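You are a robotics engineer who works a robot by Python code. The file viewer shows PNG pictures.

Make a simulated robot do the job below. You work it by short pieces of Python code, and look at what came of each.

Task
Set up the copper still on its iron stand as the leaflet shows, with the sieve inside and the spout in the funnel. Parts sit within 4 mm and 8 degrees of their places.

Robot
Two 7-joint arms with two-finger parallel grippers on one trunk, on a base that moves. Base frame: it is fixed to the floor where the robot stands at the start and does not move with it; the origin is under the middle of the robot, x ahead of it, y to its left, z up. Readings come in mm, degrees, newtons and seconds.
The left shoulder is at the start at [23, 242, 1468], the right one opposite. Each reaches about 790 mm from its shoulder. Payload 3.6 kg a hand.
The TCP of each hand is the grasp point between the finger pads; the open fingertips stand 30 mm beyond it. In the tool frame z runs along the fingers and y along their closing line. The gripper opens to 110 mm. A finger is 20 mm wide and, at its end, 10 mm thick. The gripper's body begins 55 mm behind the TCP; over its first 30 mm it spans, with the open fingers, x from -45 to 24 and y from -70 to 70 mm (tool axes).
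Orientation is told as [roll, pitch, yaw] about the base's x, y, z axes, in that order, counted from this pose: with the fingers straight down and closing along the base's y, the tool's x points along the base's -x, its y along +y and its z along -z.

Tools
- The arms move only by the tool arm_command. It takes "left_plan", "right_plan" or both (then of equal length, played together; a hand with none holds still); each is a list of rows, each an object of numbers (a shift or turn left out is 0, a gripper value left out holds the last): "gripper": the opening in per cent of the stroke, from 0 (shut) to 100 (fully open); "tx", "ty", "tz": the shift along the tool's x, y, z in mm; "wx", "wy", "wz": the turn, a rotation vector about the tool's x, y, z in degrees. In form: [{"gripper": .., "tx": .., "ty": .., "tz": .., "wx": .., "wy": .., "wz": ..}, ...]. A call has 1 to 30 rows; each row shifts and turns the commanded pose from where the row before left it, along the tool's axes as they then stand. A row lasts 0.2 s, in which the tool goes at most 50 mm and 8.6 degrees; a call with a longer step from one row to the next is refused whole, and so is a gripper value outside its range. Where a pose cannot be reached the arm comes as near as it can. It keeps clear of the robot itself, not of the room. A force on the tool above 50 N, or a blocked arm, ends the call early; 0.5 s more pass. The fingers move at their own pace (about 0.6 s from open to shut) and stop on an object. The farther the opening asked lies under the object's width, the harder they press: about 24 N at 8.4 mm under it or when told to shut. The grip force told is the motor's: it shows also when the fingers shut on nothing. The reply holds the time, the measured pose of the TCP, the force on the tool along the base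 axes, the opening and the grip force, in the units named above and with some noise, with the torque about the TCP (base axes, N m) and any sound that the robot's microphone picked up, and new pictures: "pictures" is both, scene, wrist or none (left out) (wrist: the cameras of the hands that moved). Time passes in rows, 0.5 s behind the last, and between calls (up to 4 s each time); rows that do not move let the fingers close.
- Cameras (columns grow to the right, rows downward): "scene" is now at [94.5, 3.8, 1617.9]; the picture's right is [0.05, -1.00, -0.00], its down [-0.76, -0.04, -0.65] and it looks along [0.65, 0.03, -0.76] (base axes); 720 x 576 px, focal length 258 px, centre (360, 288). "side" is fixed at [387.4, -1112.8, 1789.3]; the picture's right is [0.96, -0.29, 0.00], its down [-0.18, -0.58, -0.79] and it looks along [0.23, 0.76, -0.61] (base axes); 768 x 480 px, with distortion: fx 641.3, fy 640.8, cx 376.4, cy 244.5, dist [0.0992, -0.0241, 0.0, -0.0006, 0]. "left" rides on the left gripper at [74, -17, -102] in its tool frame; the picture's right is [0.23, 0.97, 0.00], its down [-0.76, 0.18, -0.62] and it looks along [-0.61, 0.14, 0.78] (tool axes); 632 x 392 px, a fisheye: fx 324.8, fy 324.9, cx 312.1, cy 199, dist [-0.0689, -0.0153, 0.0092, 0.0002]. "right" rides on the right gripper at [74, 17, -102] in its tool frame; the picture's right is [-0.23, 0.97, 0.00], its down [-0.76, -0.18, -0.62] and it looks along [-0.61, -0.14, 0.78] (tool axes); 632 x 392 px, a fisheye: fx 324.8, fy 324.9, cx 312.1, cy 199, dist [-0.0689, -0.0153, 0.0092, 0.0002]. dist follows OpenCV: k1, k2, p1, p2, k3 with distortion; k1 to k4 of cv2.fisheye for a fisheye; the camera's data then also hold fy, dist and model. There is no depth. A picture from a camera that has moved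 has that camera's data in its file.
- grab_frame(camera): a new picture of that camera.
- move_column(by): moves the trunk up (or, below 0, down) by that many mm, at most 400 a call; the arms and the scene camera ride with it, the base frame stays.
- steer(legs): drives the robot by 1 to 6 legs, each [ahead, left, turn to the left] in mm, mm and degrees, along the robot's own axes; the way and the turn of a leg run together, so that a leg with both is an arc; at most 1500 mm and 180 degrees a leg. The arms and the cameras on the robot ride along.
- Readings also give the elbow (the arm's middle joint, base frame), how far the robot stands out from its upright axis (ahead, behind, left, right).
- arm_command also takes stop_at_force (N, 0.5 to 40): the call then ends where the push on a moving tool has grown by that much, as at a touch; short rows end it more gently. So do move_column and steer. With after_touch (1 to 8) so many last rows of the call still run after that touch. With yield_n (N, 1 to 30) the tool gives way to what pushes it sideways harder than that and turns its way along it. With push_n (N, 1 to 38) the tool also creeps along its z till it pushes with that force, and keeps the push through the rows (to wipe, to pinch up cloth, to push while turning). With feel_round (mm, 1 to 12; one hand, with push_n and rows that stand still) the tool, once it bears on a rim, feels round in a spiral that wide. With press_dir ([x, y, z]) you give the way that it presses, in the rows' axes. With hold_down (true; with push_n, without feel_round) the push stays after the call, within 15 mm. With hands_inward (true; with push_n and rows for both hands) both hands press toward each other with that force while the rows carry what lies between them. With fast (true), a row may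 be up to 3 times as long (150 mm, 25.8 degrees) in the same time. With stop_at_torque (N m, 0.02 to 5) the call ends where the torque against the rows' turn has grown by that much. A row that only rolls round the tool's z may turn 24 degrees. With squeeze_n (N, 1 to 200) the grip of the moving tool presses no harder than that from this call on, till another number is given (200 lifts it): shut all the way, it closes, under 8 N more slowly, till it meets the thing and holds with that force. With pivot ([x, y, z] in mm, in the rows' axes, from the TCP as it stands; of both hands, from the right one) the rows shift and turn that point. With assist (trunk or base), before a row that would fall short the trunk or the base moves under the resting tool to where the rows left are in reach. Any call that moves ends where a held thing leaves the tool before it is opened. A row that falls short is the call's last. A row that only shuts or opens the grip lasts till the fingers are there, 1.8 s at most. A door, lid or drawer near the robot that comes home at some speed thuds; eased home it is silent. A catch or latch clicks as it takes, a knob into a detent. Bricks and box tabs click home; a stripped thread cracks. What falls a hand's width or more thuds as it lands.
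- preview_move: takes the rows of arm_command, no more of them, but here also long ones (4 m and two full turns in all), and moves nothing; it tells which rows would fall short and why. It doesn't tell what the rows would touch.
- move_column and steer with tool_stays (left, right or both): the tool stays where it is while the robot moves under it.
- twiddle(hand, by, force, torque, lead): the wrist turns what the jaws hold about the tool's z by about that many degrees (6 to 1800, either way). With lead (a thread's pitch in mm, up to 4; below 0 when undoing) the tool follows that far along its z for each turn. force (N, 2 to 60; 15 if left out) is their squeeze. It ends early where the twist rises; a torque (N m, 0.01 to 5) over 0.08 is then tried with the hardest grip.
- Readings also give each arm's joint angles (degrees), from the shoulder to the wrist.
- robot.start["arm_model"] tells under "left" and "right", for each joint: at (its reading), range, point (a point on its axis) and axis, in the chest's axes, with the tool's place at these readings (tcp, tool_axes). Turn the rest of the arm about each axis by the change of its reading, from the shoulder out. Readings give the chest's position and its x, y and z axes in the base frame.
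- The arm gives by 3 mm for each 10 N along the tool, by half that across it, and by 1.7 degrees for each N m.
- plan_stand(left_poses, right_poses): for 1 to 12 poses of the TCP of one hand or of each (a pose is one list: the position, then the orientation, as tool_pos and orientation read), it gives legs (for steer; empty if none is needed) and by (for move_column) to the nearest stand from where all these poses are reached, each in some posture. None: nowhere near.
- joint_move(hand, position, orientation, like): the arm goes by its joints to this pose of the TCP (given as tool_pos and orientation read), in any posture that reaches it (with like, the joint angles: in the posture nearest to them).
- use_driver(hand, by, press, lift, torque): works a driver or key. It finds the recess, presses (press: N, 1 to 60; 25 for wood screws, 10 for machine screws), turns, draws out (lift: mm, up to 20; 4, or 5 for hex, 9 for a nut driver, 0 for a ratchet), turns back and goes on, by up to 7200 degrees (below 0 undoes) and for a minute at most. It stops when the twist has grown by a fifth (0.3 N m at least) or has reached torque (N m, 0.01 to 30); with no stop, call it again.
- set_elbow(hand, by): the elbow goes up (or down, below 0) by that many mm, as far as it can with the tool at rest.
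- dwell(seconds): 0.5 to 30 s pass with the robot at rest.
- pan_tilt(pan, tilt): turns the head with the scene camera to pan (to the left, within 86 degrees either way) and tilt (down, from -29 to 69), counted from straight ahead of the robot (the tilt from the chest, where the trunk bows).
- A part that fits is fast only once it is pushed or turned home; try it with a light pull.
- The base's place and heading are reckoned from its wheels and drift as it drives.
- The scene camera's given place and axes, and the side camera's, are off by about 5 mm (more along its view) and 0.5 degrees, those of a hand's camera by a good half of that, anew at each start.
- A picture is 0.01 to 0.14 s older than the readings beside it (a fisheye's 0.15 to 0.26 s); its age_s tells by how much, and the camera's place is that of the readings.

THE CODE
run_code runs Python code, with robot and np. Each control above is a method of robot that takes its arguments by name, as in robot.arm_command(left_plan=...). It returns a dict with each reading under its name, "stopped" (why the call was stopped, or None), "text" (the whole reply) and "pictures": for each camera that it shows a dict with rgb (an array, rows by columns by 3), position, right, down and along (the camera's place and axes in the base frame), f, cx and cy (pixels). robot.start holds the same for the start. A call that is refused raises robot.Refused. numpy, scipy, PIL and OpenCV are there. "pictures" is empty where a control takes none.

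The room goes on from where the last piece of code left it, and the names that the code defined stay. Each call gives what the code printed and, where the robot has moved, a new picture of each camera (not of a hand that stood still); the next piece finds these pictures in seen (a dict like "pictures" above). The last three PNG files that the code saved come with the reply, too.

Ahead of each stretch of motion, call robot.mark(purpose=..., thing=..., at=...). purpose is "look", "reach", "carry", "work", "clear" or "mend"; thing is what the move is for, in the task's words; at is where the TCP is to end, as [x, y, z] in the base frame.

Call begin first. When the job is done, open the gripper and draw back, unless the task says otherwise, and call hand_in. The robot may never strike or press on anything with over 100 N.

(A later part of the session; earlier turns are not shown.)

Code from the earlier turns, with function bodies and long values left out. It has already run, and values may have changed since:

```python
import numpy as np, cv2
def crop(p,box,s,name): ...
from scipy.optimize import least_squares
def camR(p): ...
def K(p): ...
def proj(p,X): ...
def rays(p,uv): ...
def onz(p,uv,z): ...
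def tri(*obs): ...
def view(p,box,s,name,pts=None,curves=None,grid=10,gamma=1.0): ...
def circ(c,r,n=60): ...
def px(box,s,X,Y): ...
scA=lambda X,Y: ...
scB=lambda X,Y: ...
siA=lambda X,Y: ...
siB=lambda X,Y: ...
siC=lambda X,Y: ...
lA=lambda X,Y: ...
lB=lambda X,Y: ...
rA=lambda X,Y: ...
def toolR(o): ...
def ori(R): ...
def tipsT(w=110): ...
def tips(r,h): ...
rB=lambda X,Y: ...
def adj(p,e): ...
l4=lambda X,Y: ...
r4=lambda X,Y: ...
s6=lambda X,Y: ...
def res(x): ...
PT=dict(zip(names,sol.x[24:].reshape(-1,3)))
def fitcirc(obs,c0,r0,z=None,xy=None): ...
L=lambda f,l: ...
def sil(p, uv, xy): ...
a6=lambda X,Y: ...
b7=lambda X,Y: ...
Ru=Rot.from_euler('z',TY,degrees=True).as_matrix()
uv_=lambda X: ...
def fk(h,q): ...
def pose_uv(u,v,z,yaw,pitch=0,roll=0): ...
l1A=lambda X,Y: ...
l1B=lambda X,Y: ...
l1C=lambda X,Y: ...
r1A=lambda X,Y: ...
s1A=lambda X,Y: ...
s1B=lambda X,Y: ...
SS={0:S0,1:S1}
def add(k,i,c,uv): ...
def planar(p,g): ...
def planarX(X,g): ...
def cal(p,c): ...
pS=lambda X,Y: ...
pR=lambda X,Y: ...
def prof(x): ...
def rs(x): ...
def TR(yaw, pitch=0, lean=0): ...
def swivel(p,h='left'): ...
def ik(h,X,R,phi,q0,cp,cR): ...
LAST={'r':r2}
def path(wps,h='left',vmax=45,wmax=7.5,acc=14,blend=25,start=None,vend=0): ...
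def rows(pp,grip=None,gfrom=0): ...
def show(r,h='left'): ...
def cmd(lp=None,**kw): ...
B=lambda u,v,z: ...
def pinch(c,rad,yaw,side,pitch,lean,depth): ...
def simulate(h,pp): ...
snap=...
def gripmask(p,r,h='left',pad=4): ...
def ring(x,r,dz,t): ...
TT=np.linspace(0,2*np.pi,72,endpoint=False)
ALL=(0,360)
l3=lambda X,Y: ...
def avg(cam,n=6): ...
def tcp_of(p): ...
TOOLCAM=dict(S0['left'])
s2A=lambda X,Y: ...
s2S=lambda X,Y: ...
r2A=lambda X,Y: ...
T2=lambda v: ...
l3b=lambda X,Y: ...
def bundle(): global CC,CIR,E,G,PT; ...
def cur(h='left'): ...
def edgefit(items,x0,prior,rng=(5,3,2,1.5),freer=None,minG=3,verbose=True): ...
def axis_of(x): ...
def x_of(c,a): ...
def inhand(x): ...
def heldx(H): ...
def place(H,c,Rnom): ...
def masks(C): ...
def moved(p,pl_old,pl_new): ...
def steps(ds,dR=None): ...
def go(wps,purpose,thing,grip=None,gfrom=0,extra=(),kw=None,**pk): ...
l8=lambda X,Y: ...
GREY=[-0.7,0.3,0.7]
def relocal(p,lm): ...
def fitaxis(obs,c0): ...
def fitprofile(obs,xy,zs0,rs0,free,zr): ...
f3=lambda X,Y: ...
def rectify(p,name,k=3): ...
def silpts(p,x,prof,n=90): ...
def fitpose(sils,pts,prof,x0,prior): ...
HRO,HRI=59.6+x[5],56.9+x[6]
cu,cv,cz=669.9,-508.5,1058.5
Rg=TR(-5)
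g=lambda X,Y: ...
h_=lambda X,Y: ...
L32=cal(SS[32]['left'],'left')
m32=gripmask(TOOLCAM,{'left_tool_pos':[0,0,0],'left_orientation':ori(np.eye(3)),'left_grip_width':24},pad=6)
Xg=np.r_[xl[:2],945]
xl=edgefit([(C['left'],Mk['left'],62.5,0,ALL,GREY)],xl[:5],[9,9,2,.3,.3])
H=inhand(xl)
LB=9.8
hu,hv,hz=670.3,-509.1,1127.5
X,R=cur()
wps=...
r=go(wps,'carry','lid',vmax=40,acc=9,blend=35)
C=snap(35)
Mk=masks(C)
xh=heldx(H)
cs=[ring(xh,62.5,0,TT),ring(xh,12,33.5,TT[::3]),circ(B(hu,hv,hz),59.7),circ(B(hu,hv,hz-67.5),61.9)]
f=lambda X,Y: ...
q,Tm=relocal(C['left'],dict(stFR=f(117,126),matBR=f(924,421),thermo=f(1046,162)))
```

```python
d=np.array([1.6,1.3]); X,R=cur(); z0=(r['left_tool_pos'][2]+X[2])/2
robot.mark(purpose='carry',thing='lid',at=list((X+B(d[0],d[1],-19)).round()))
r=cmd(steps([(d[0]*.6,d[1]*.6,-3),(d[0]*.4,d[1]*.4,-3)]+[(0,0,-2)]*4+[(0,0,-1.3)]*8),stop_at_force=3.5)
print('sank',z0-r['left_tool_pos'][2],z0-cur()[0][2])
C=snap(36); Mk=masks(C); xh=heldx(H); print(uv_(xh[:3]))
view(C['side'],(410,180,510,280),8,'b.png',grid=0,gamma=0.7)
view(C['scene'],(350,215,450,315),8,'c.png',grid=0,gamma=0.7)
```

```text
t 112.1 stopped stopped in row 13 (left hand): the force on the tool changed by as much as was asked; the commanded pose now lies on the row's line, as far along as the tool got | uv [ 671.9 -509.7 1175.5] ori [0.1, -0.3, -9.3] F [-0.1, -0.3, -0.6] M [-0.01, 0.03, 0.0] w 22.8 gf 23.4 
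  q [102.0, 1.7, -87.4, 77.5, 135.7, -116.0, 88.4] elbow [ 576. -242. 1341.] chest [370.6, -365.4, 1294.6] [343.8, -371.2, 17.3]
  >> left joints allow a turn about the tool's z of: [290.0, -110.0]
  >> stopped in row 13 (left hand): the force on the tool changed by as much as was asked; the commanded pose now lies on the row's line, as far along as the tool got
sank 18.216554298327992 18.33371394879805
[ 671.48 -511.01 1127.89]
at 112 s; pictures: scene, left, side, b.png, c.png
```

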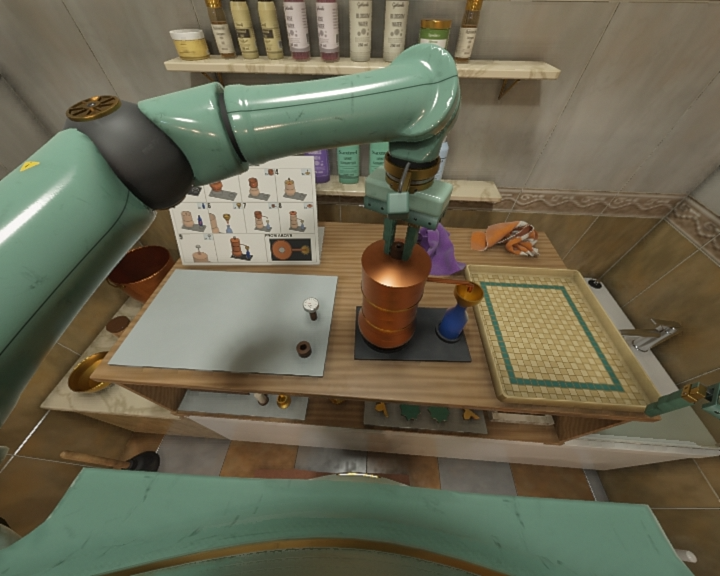

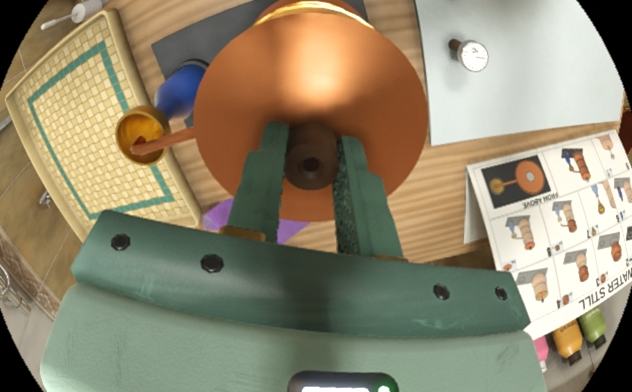

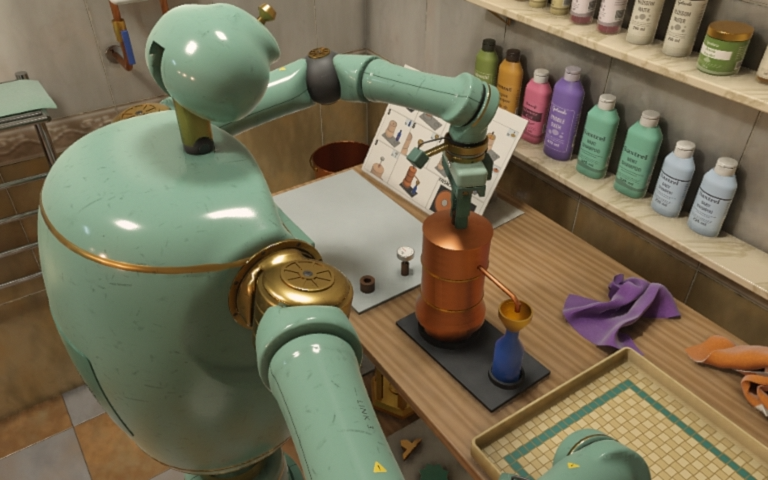

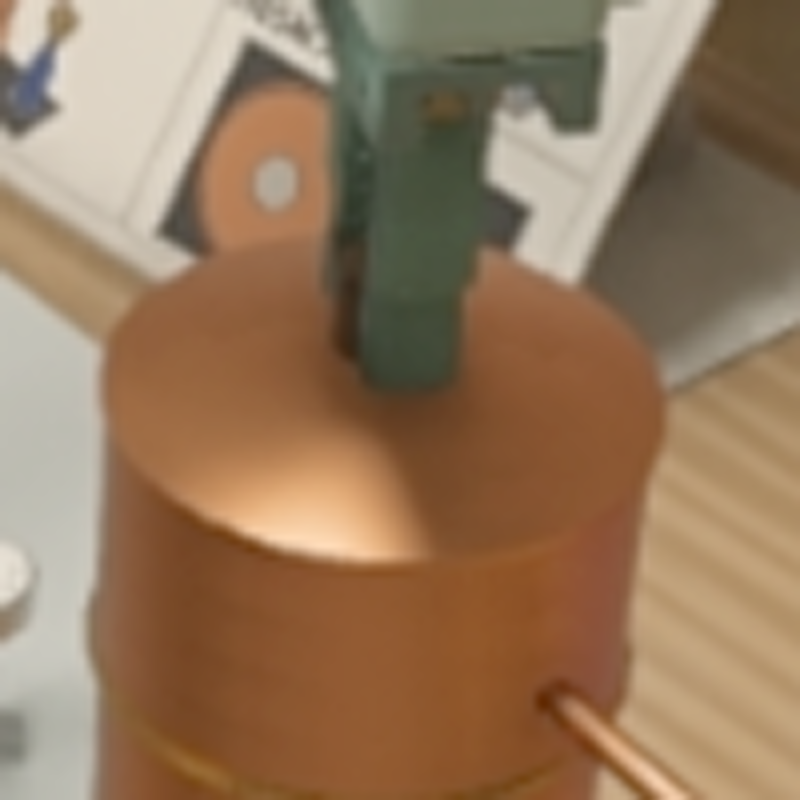

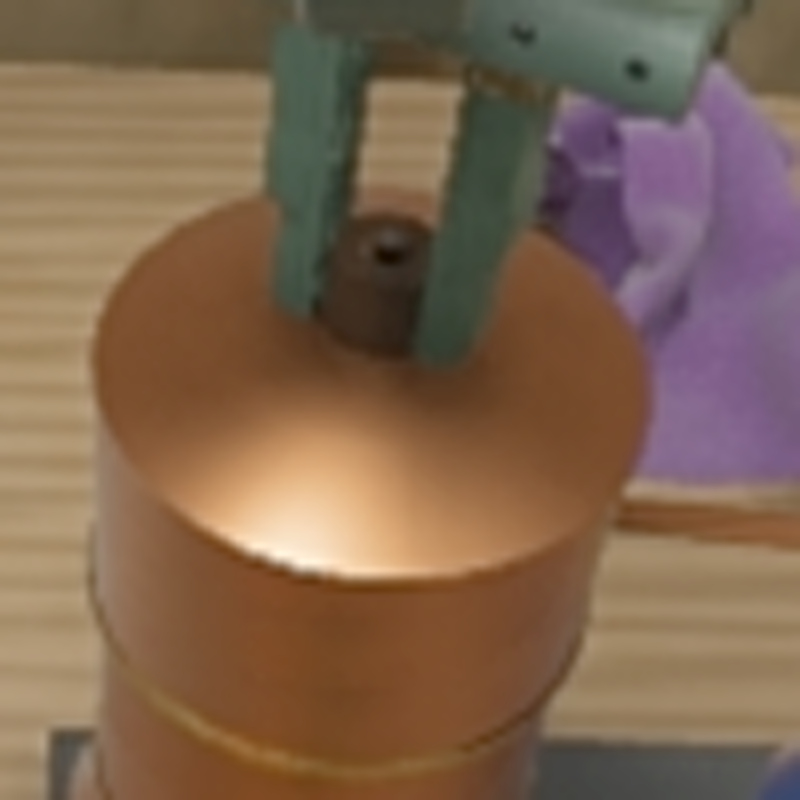

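```python
X,R=cur()
robot.mark(purpose='clear',thing='lid',at=list((X+[0,0,45]).round()))
r=cmd([{'tz':0.3,'gripper':60/1.1},{'tx':0}])
C=snap(37); Mk=masks(C)
xl37=edgefit([(C['left'],Mk['left'],62.5,0,(30,330),0)],xh,[9,9,2,.3,.3],rng=(4,3,2,1.5))
th=PT['thermo'].copy(); Rg=TR(-20,20); Xg=th-[0,0,6]-19*Rg[:,2]
X,R=cur()
wps=[(X+[0,0,48],R),(B(688,-335,1212),TR(-22,12)),(Xg+[0,0,120],Rg),(Xg+[0,0,42],Rg)]
r=go(wps,'reach','thermometer',blend=35)
C=snap(38); Mk=masks(C)
xlid=edgefit([(C['side'],None,62.5,0,(75,285),0),(C['scene'],None,62.5,0,(75,285),0),(C['side'],None,12,33.5,(75,285),0),(C['scene'],None,12,33.5,(75,285),0)],np.r_[B(670.2,-509,1128),0,0],[9,9,9,.01,.01],rng=(3,2,1.5))
view(C['left'],(260,20,370,140),9,'a.png',curves=[circ(th,18.3,40),circ(th-[0,0,12],18.3,40),circ(np.r_[th[:2],886.3],8.5,20)],grid=10)
view(C['side'],(440,190,480,230),20,'b.png',curves=[ring(xlid,12,33.5,TT[::2])],pts=[xlid[:3]+[0,0,33.5]],grid=0,gamma=0.7)
view(C['scene'],(380,230,420,270),20,'c.png',curves=[ring(xlid,12,33.5,TT[::2])],pts=[xlid[:3]+[0,0,33.5]],grid=0,gamma=0.7)
```

```text
t 112.9 stopped None | uv [ 669.3 -509.  1174.4] ori [0.1, -0.3, -9.3] F [0.1, -0.1, -0.5] M [0.0, -0.04, 0.0] w 59.6 gf 0.0 
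  q [102.0, 1.9, -87.4, 77.8, 135.7, -115.9, 88.5] elbow [ 571. -237. 1338.] chest [370.5, -365.4, 1294.6] [343.8, -371.2, 17.3]
  >> left joints allow a turn about the tool's z of: [290.0, -110.0]
fit uv [ 671.1 -510.7 1128.6] lean(u,v) deg [-0.   0.1] dr [] [(48, 0.22)]
13 every row is in reach
t 115.9 stopped None | uv [ 693.5 -322.4 1001.4] ori [0.1, -19.4, -3.0] F [0.2, 0.4, -1.0] M [-0.03, 0.03, 0.0] w 59.6 gf 0.1 
  q [71.5, 39.4, -83.4, 109.1, 82.9, -90.4, 77.7] elbow [ 502.  -43. 1202.] chest [371.2, -366.4, 1295.5] [343.8, -371.2, 17.3]
  >> left joints allow a turn about the tool's z of: [250.0, -90.0]
aim [ 692.54 -324.13 1002.47] got [ 692.19 -322.92 1000.48] rot err [ 0.36  0.44 -0.3 ]
fit uv [ 670.7 -508.8 1128. ] lean(u,v) deg [0. 0.] dr [] [(69, 0.19), (69, 0.2), (20, 0.31), (27, 0.06)]
at 116 s; pictures: scene, left, side, a.png, b.png, c.png
```

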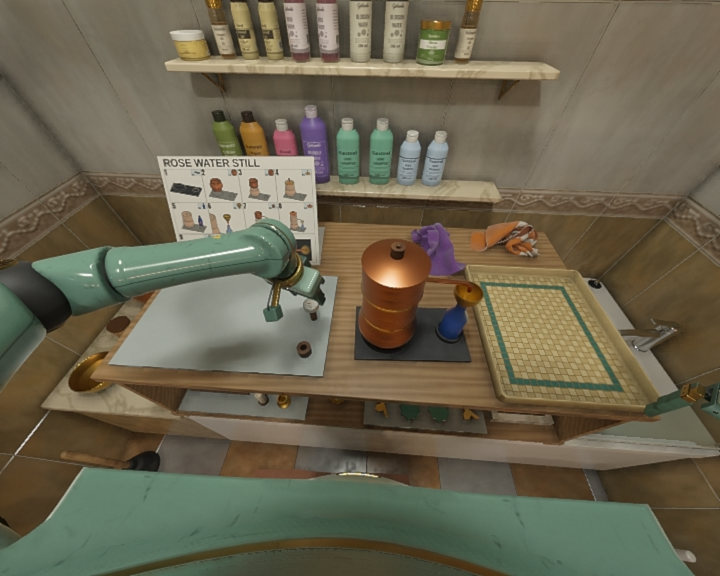

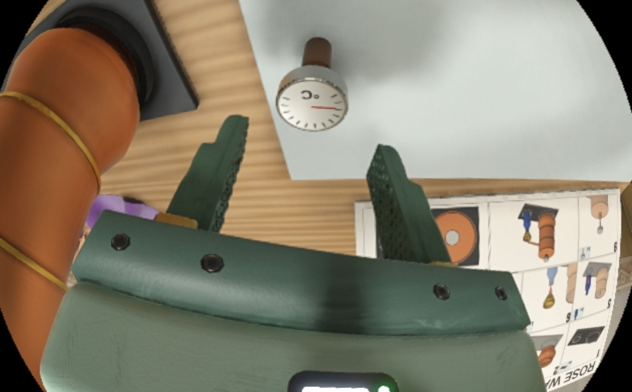

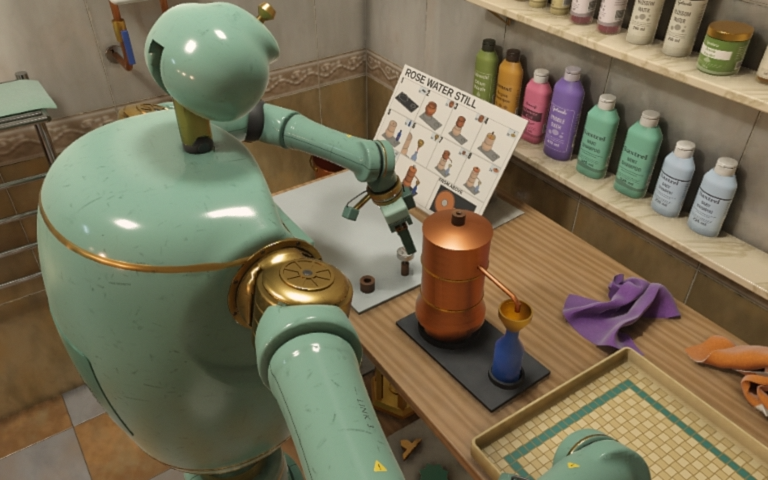

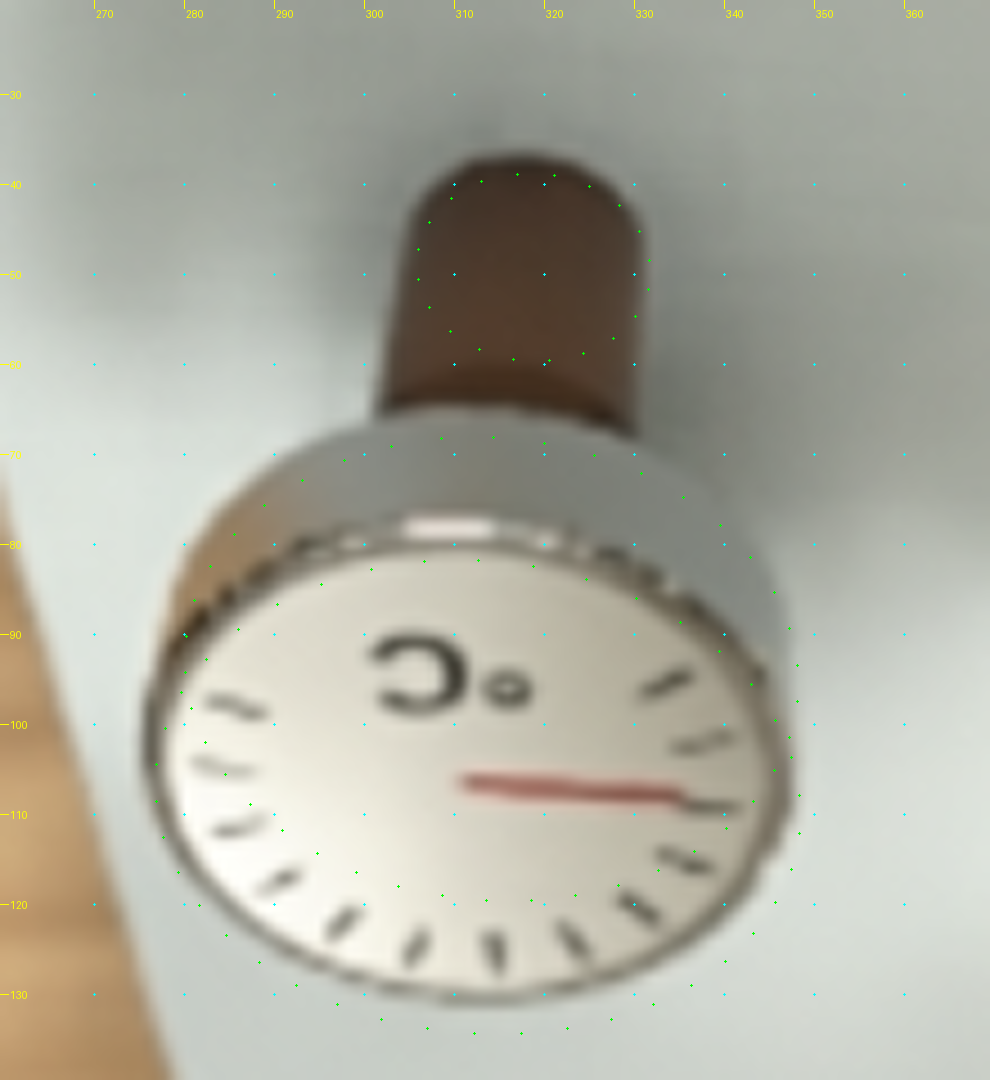

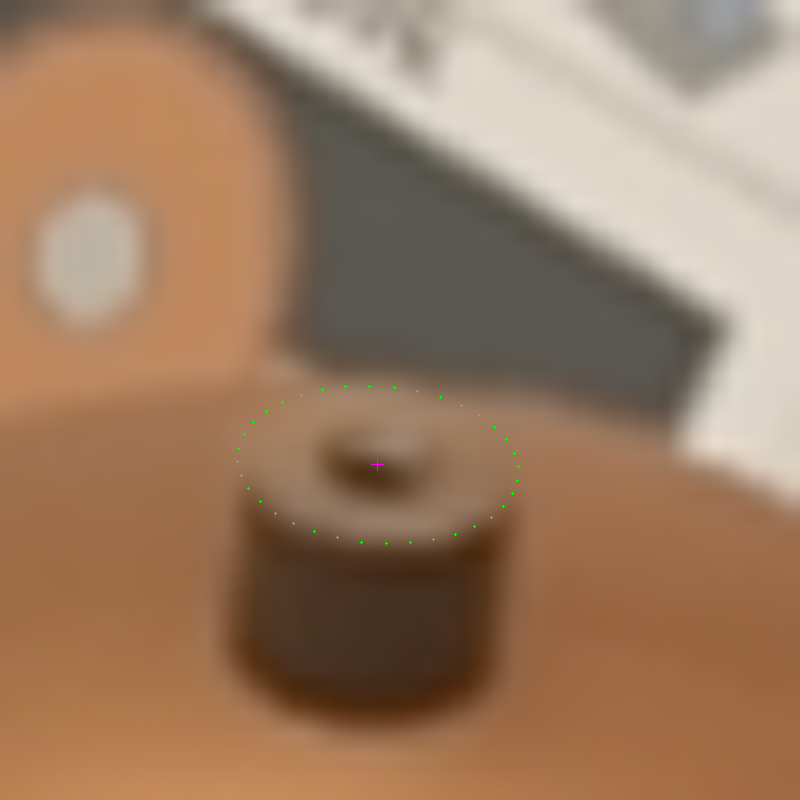

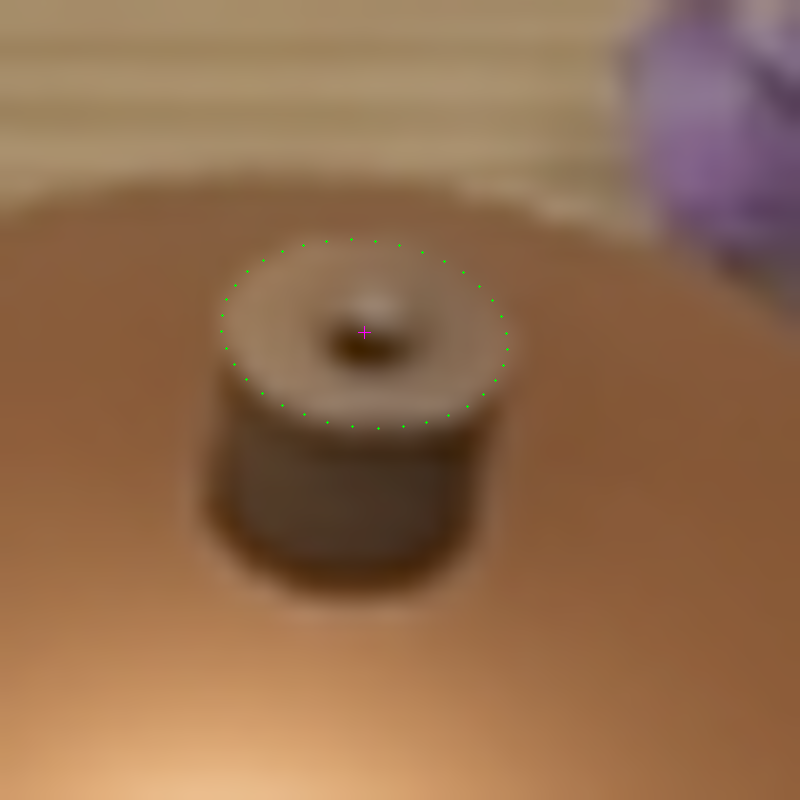

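```python
f=lambda X,Y:px((260,20),9,X,Y)
DP=([-12,0],[18.3,18.3])
xt=fitpose([(C['left'],L(f,[(141,740),(200,895),(320,978),(490,1007),(680,958),(775,865),(796,780),(790,620),(720,485),(490,404),(300,440),(185,560),(160,640)]))],[],DP,np.r_[th,0,0],[5,5,1.5,2,2])
Xg=xt[:3]-[0,0,6]-19*Rg[:,2]
r=go([(Xg,Rg)],'reach','thermometer',extra=[{'tx':0},{'gripper':0},{'tx':0}],acc=8)
C=snap(39); Mk=masks(C)
view(C['left'],(250,50,380,205),7,'a.png',curves=[ring(xt,18.3,0,TT),ring(xt,18.3,-12,TT)],grid=10)
```

```text
pose uv [ 695.6 -326.4  949.3] lean [0.2 0.5] res [ 0.1  0.   0.2 -0.1 -0.1 -0.  -0.1  0.   0.8 -0.3 -0.  -0.2  0.2]
8 every row is in reach
t 118.1 stopped None | uv [ 690.4 -324.1  962.7] ori [0.1, -20.4, -2.9] F [1.1, 0.0, 1.6] M [0.04, -0.04, 0.0] w 36.5 gf 24.6 
  q [66.5, 38.6, -84.4, 107.1, 75.3, -85.6, 76.3] elbow [ 498.  -46. 1177.] chest [371.2, -366.3, 1295.5] [343.8, -371.2, 17.3]
  >> left_mean force: [0.32, 0.27, 0.46]
  >> right_mean force: [0.07, -0.09, -0.08]
  >> left joints allow a turn about the tool's z of: [250.0, -100.0]
aim [ 689.5  -324.17  961.17] got [ 690.38 -323.99  962.98] rot err [-0.03 -0.32 -0.12]
at 118 s; pictures: scene, left, side, a.png
```

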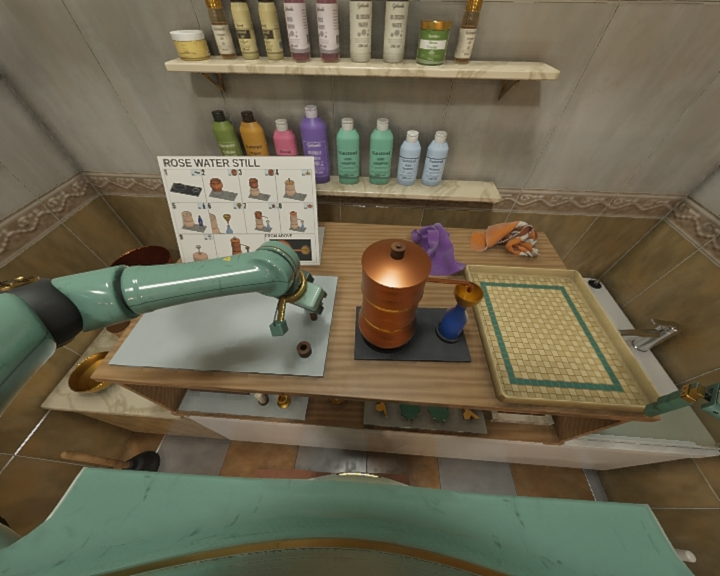

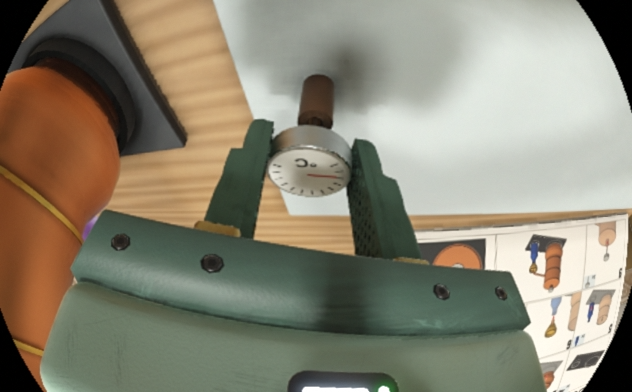

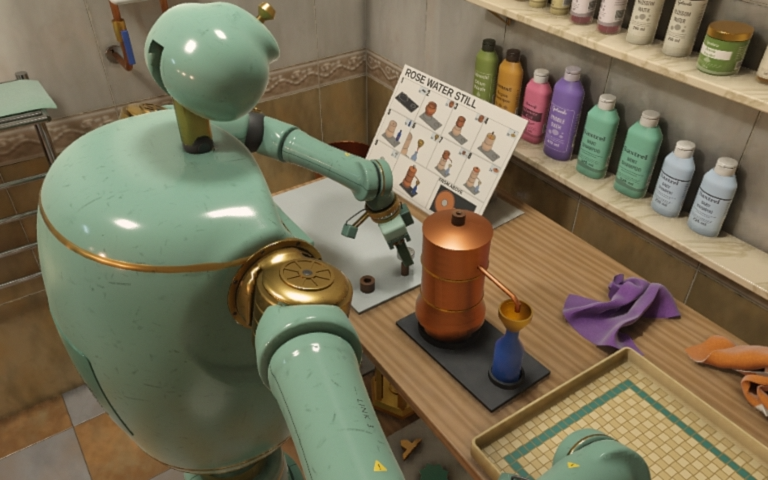

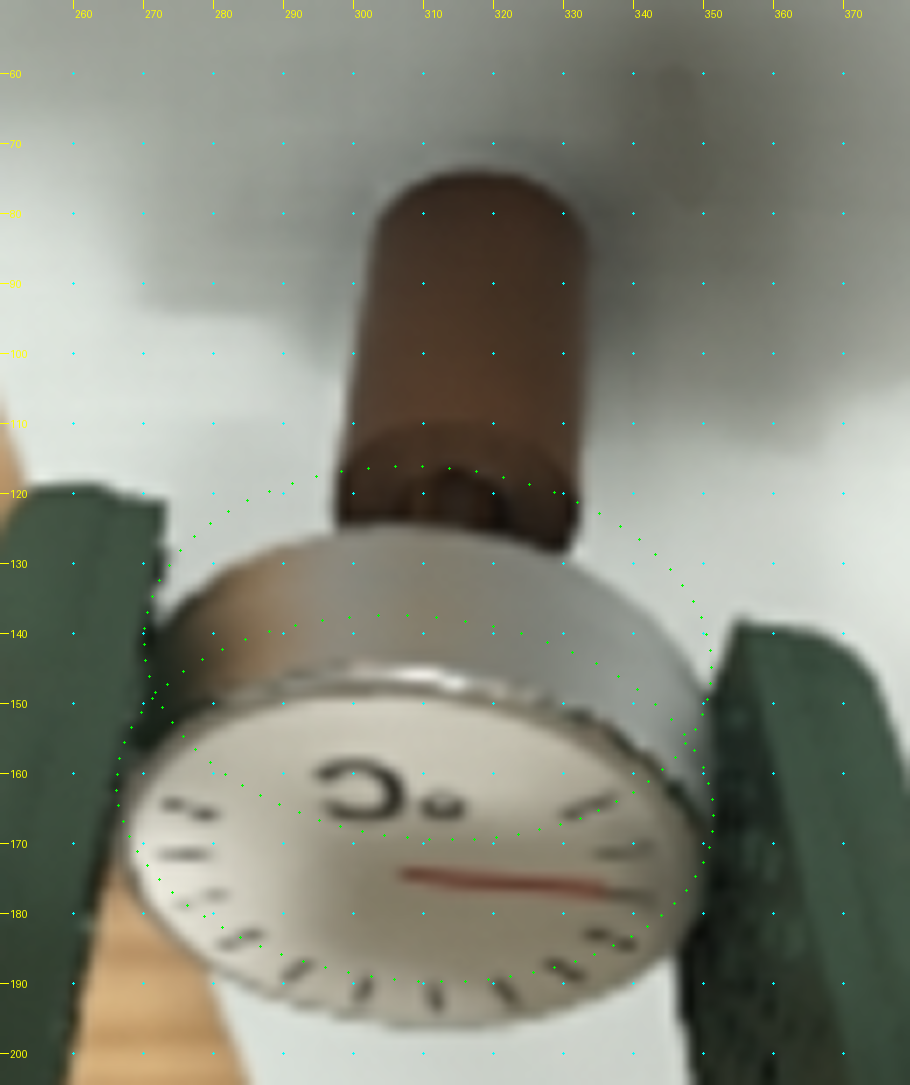

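```python
f=lambda X,Y:px((250,50),7,X,Y)
dsil=L(f,[(114,830),(160,918),(290,1003),(440,1030),(600,1003),(690,925),(700,690),(620,588),(400,521),(260,550),(185,605)])
xt=fitpose([(C['left'],dsil)],[(C['left'],f(405,873),0.3)],DP,xt,[5,5,3,2,2])
H=inhand(xt); print(H)
ku,kv,kz=670.7,-509.1,1161.5; TL_=63
X,R=cur()
wps=[(X+[0,0,130],R),place(H,B(688,-392,kz+35+TL_),Rg),place(H,B(ku,kv,kz+40+TL_),Rg),place(H,B(ku,kv,kz+8+TL_),Rg)]
r=go(wps,'carry','thermometer',vmax=36,acc=7,blend=35)
C=snap(40,n=10); Mk=masks(C); xh=heldx(H)
cs=[ring(xh,18.3,0,TT[::2]),circ(B(ku,kv,kz),12,30)]; pts=[xh[:3]-axis_of(xh)*k for k in (40,50,60)]+[B(ku,kv,kz)]
view(C['left'],(255,40,375,205),7,'a.png',curves=cs,pts=pts,grid=10,gamma=0.7)
view(C['side'],(438,165,483,230),16,'b.png',curves=cs,pts=pts,grid=0,gamma=0.7)
view(C['scene'],(378,195,428,265),16,'c.png',curves=cs,pts=pts,grid=0,gamma=0.7)
```

```text
pose uv [ 699.3 -327.3  950.4] lean [-1.2 -1.8] res [ 0.4 -0.3  0.1 -0.1  0.   0.  -0.1  0.2  0.2 -0.2 -0.3  0.1 -0.2]
(array([-4.59, -0.04, 15.1 ]), array([-0.34, -0.04, -0.94]))
18 every row is in reach
t 121.9 stopped None | uv [ 662.8 -505.5 1244.4] ori [-2.3, -19.7, -1.8] F [0.0, 1.1, 0.0] M [-0.01, -0.02, 0.0] w 36.5 gf 23.6 
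  q [107.4, 9.4, -81.7, 95.4, 121.8, -108.7, 102.4] elbow [ 568. -196. 1372.] chest [371.3, -366.5, 1295.2] [343.8, -371.2, 17.3]
  >> left joints allow a turn about the tool's z of: [300.0, -120.0]
aim [ 662.   -505.42 1245.14] got [ 662.1  -505.97 1244.92] rot err [-0.15 -0.05  0.19]
at 122 s; pictures: scene, left, side, a.png, b.png, c.png
```

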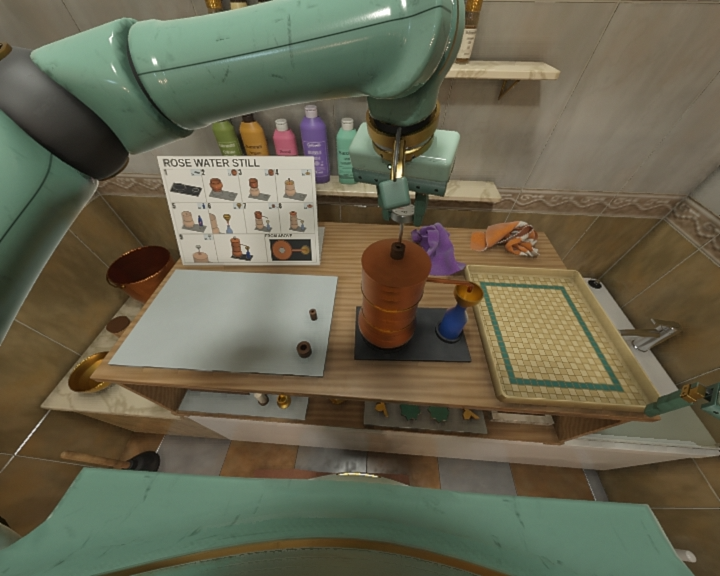

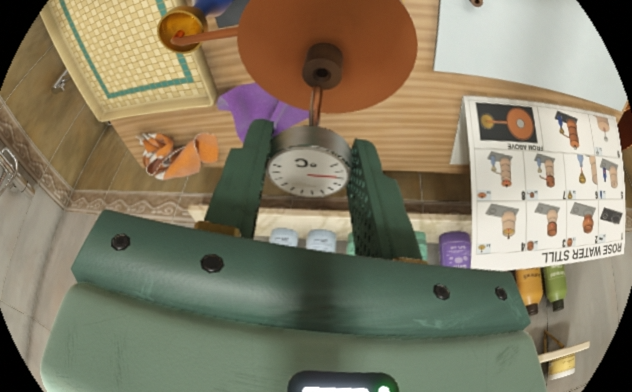

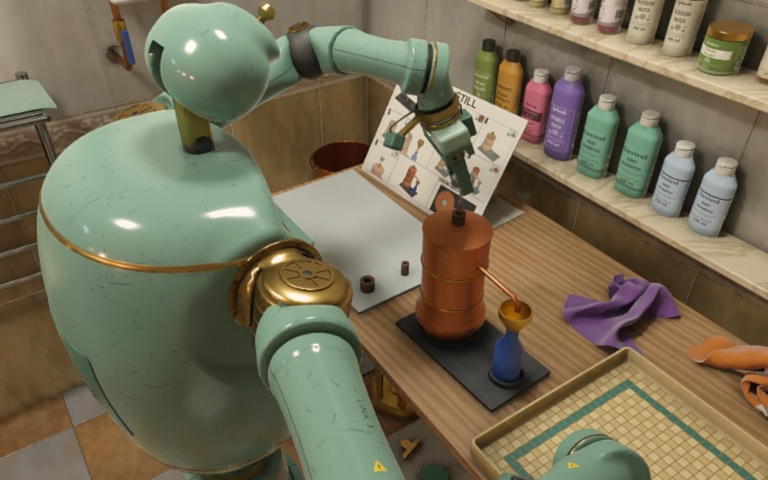

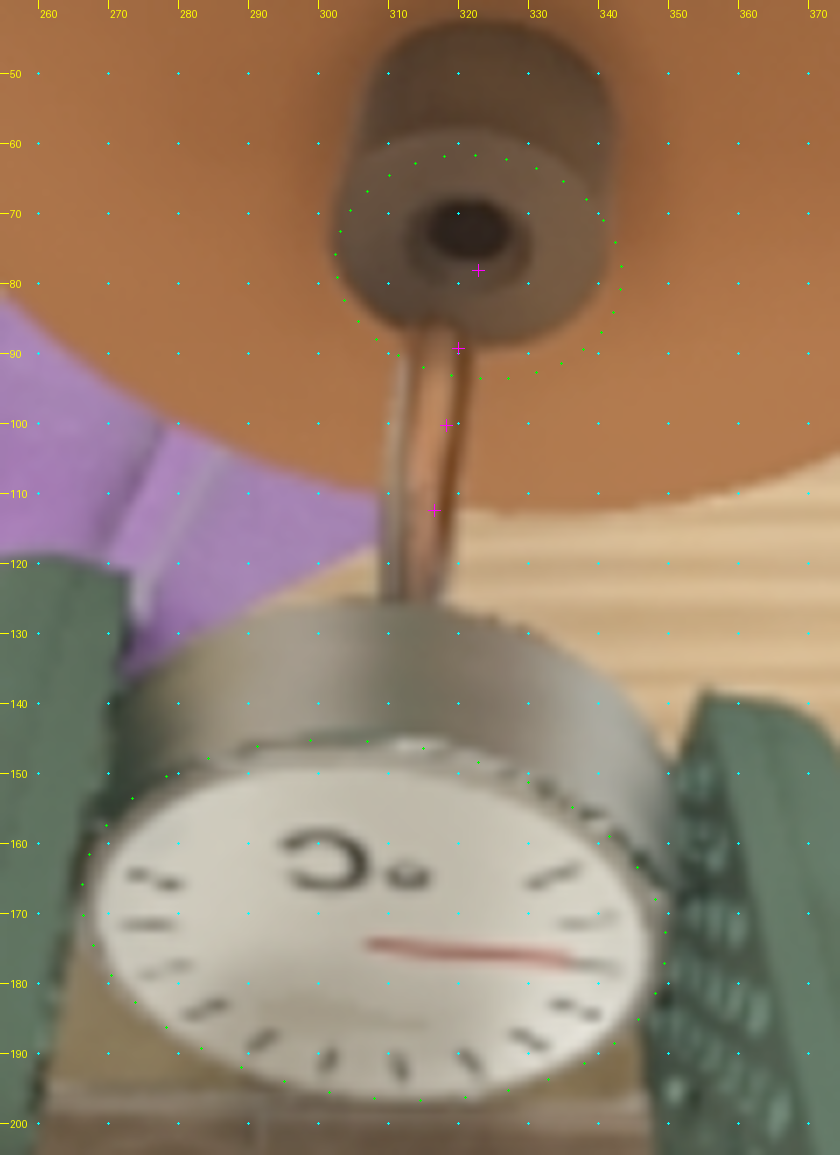

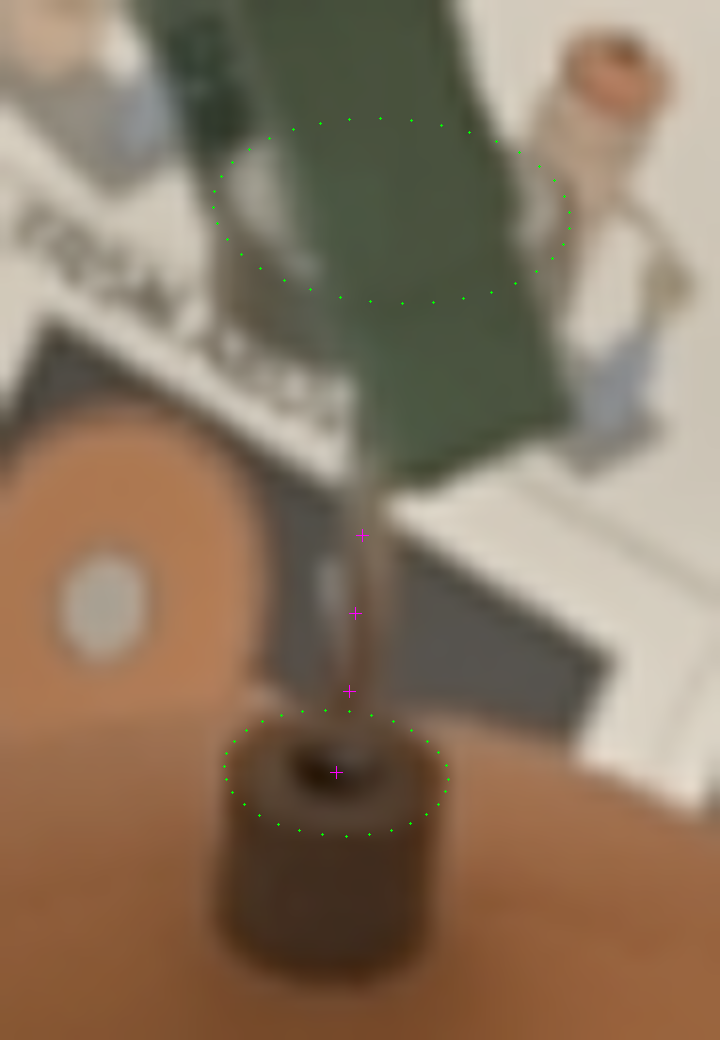

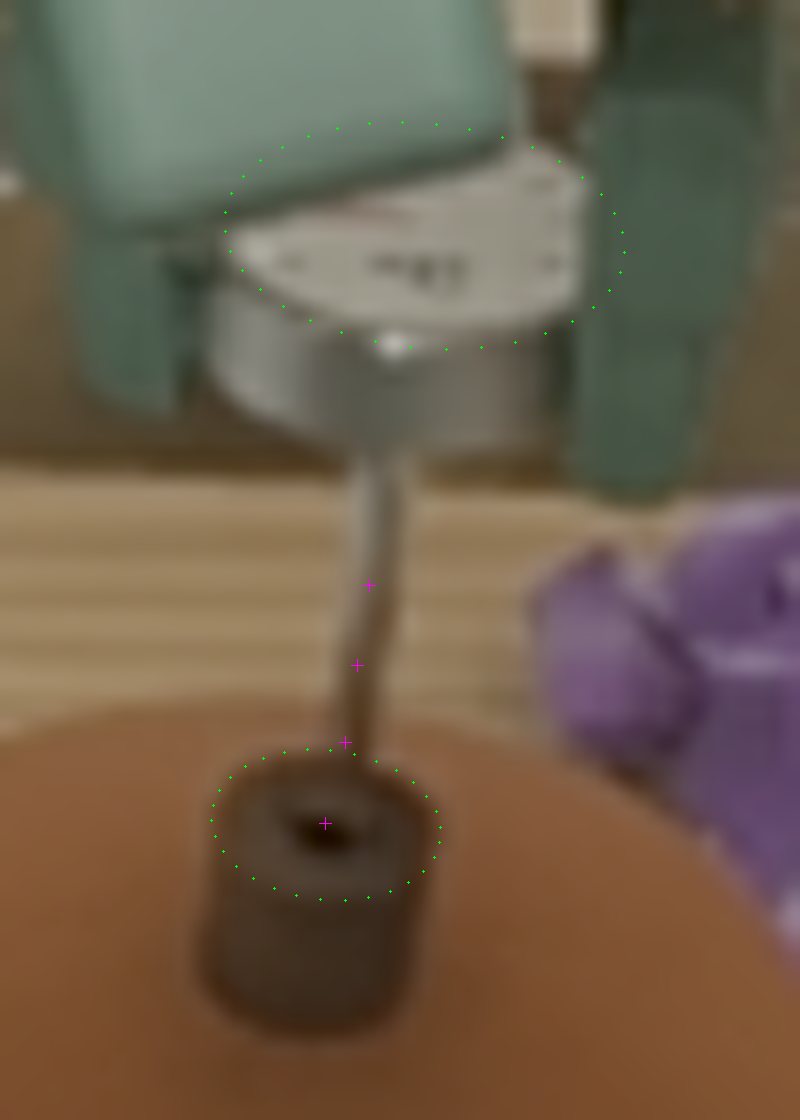

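```python
f=lambda X,Y:px((255,40),7,X,Y); g=lambda X,Y:px((438,165),16,X,Y); h_=lambda X,Y:px((378,195),16,X,Y)
def handshift(C,Mk):
    xl_=edgefit([(C['left'],Mk['left'],62.5,0,(50,310),1),(C['left'],Mk['left'],12,33.5,(95,160),1),(C['left'],Mk['left'],12,33.5,(200,265),1)],xlid[:5],[9,9,9,.01,.01],rng=(6,4,3,2,1.5))
    q=dict(C['left']); q['position']=q['position']+xlid[:3]-xl_[:3]; return q
Lq=handshift(C,Mk); print('hole',uv_(onz(Lq,f(469,243),kz)),uv_(tri((C['side'],np.array(g(334,772))),(C['scene'],np.array(h_(327,828))))[0]))
def stemfit(lines,dial,x0):
    def rs(e):
        x=x0+e; a=axis_of(x); out=[]
        for p,uvs,w in lines:
            q=proj(p,[x[:3]-a*k for k in np.linspace(0,75,301)])
            for uv in uvs:
                i=np.clip(np.linalg.norm(q-uv,axis=1).argmin(),1,299); t=q[i+1]-q[i-1]; t/=np.linalg.norm(t); d=np.array(uv)-q[i]; out.append(w*(d[0]*t[1]-d[1]*t[0]))
        for p,uv,w in dial: out+=list(np.array(w)*(proj(p,x[:3]+0.3*a)[0]-uv))
        return np.array(out)
    s=least_squares(rs,np.zeros(5)); x=x0+s.x; print('dial',uv_(x[:3]),'lean',np.degrees(axis_of(x)@Ru)[:2],'tip',uv_(x[:3]-61.5*axis_of(x)),s.fun.round(1)); return x
stemL=L(f,[(410,590),(420,500),(429,420),(436,355)]); dialL=f(369,944)
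xs_=stemfit([(Lq,stemL,1),(C['side'],L(g,[(368,540),(361,610),(354,670)]),1),(C['scene'],L(h_,[(383,490),(372,580),(360,660),(351,730)]),1)],[(Lq,dialL,[1,1]),(C['scene'],h_(417,222),[.7,.7]),(C['side'],g(396,208),[.7,.1])],xh)
X,R=tcp_of(SS[40]['left']); print('axis in tool',R.T@axis_of(xs_), 'if as picked',tcp_of(SS[39]['left'])[1].T@[0,0,1])
```

```text
fit uv [ 671.3 -510.6 1122.7] lean(u,v) deg [0. 0.] dr [] [(73, 0.24), (9, 0.24), (9, 0.27)]
hole [[ 670.83 -508.59 1161.5 ]] [ 670.22 -509.14 1161.6 ]
dial [ 673.03 -508.59 1235.43] lean [1.65 1.34] tip [ 671.26 -510.03 1173.97] [-0.1 -0.1 -0.1  0.   0.   0.  -0.1  0.3  0.3  0.2  0.1  0.1 -0.4 -0.  -1.6  0.3 -0.2]
axis in tool [-0.36 -0.01 -0.93] if as picked [-0.35  0.   -0.94]
at 122 s; pictures: none, as the robot has not moved
```

```python
r=robot.dwell(seconds=0.5); LAST['r']=r; show(r)
C=snap(41,n=10); Mk=masks(C); xh=heldx(H); print(uv_(cur()[0]))
Lq=handshift(C,Mk)
xs_=stemfit([(Lq,stemL,1),(C['side'],L(g,[(368,540),(361,610),(354,670)]),1),(C['scene'],L(h_,[(383,490),(372,580),(360,660),(351,730)]),1)],[(Lq,dialL,[1,1]),(C['scene'],h_(417,222),[.7,.7]),(C['side'],g(396,208),[.7,.1])],xh)
cs=[ring(xs_,18.3,0,TT[::2]),circ(B(ku,kv,kz),12,30)]; pts=[xs_[:3]-axis_of(xs_)*k for k in (0,30,40,50,60)]+[B(ku,kv,kz)]
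view(Lq,(255,40,375,205),7,'a.png',curves=cs,pts=pts,grid=10,gamma=0.7)
view(C['side'],(438,165,483,230),16,'b.png',curves=cs,pts=pts,grid=0,gamma=0.7)
view(C['scene'],(378,195,428,265),16,'c.png',curves=cs,pts=pts,grid=0,gamma=0.7)
```

```text
t 122.4 stopped None | uv [ 662.7 -505.2 1244.5] ori [-2.2, -19.8, -1.7] F [0.4, 0.1, 0.3] M [-0.02, 0.0, -0.01] w 36.5 gf 23.5 
  q [107.4, 9.4, -81.7, 95.4, 121.8, -108.7, 102.4] elbow [ 565. -198. 1374.] chest [371.3, -366.5, 1295.2] [343.8, -371.2, 17.3]
  >> left_mean force: [-0.28, 0.14, -0.49]
  >> right_mean force: [0.26, 0.23, 0.08]
[ 662.09 -505.74 1245.06]
fit uv [ 671.  -510.1 1127. ] lean(u,v) deg [0. 0.] dr [] [(75, 0.25), (9, 0.01), (9, 0.25)]
dial [ 672.52 -508.71 1232.04] lean [1.3  1.39] tip [ 671.13 -510.2  1170.58] [-0.1 -0.1 -0.   0.   0.1  0.  -0.1  0.2  0.2  0.1  0.1 -0.  -0.  -0.2 -0.   0.1 -0. ]
at 122 s; pictures: scene, side, a.png, b.png, c.png
```

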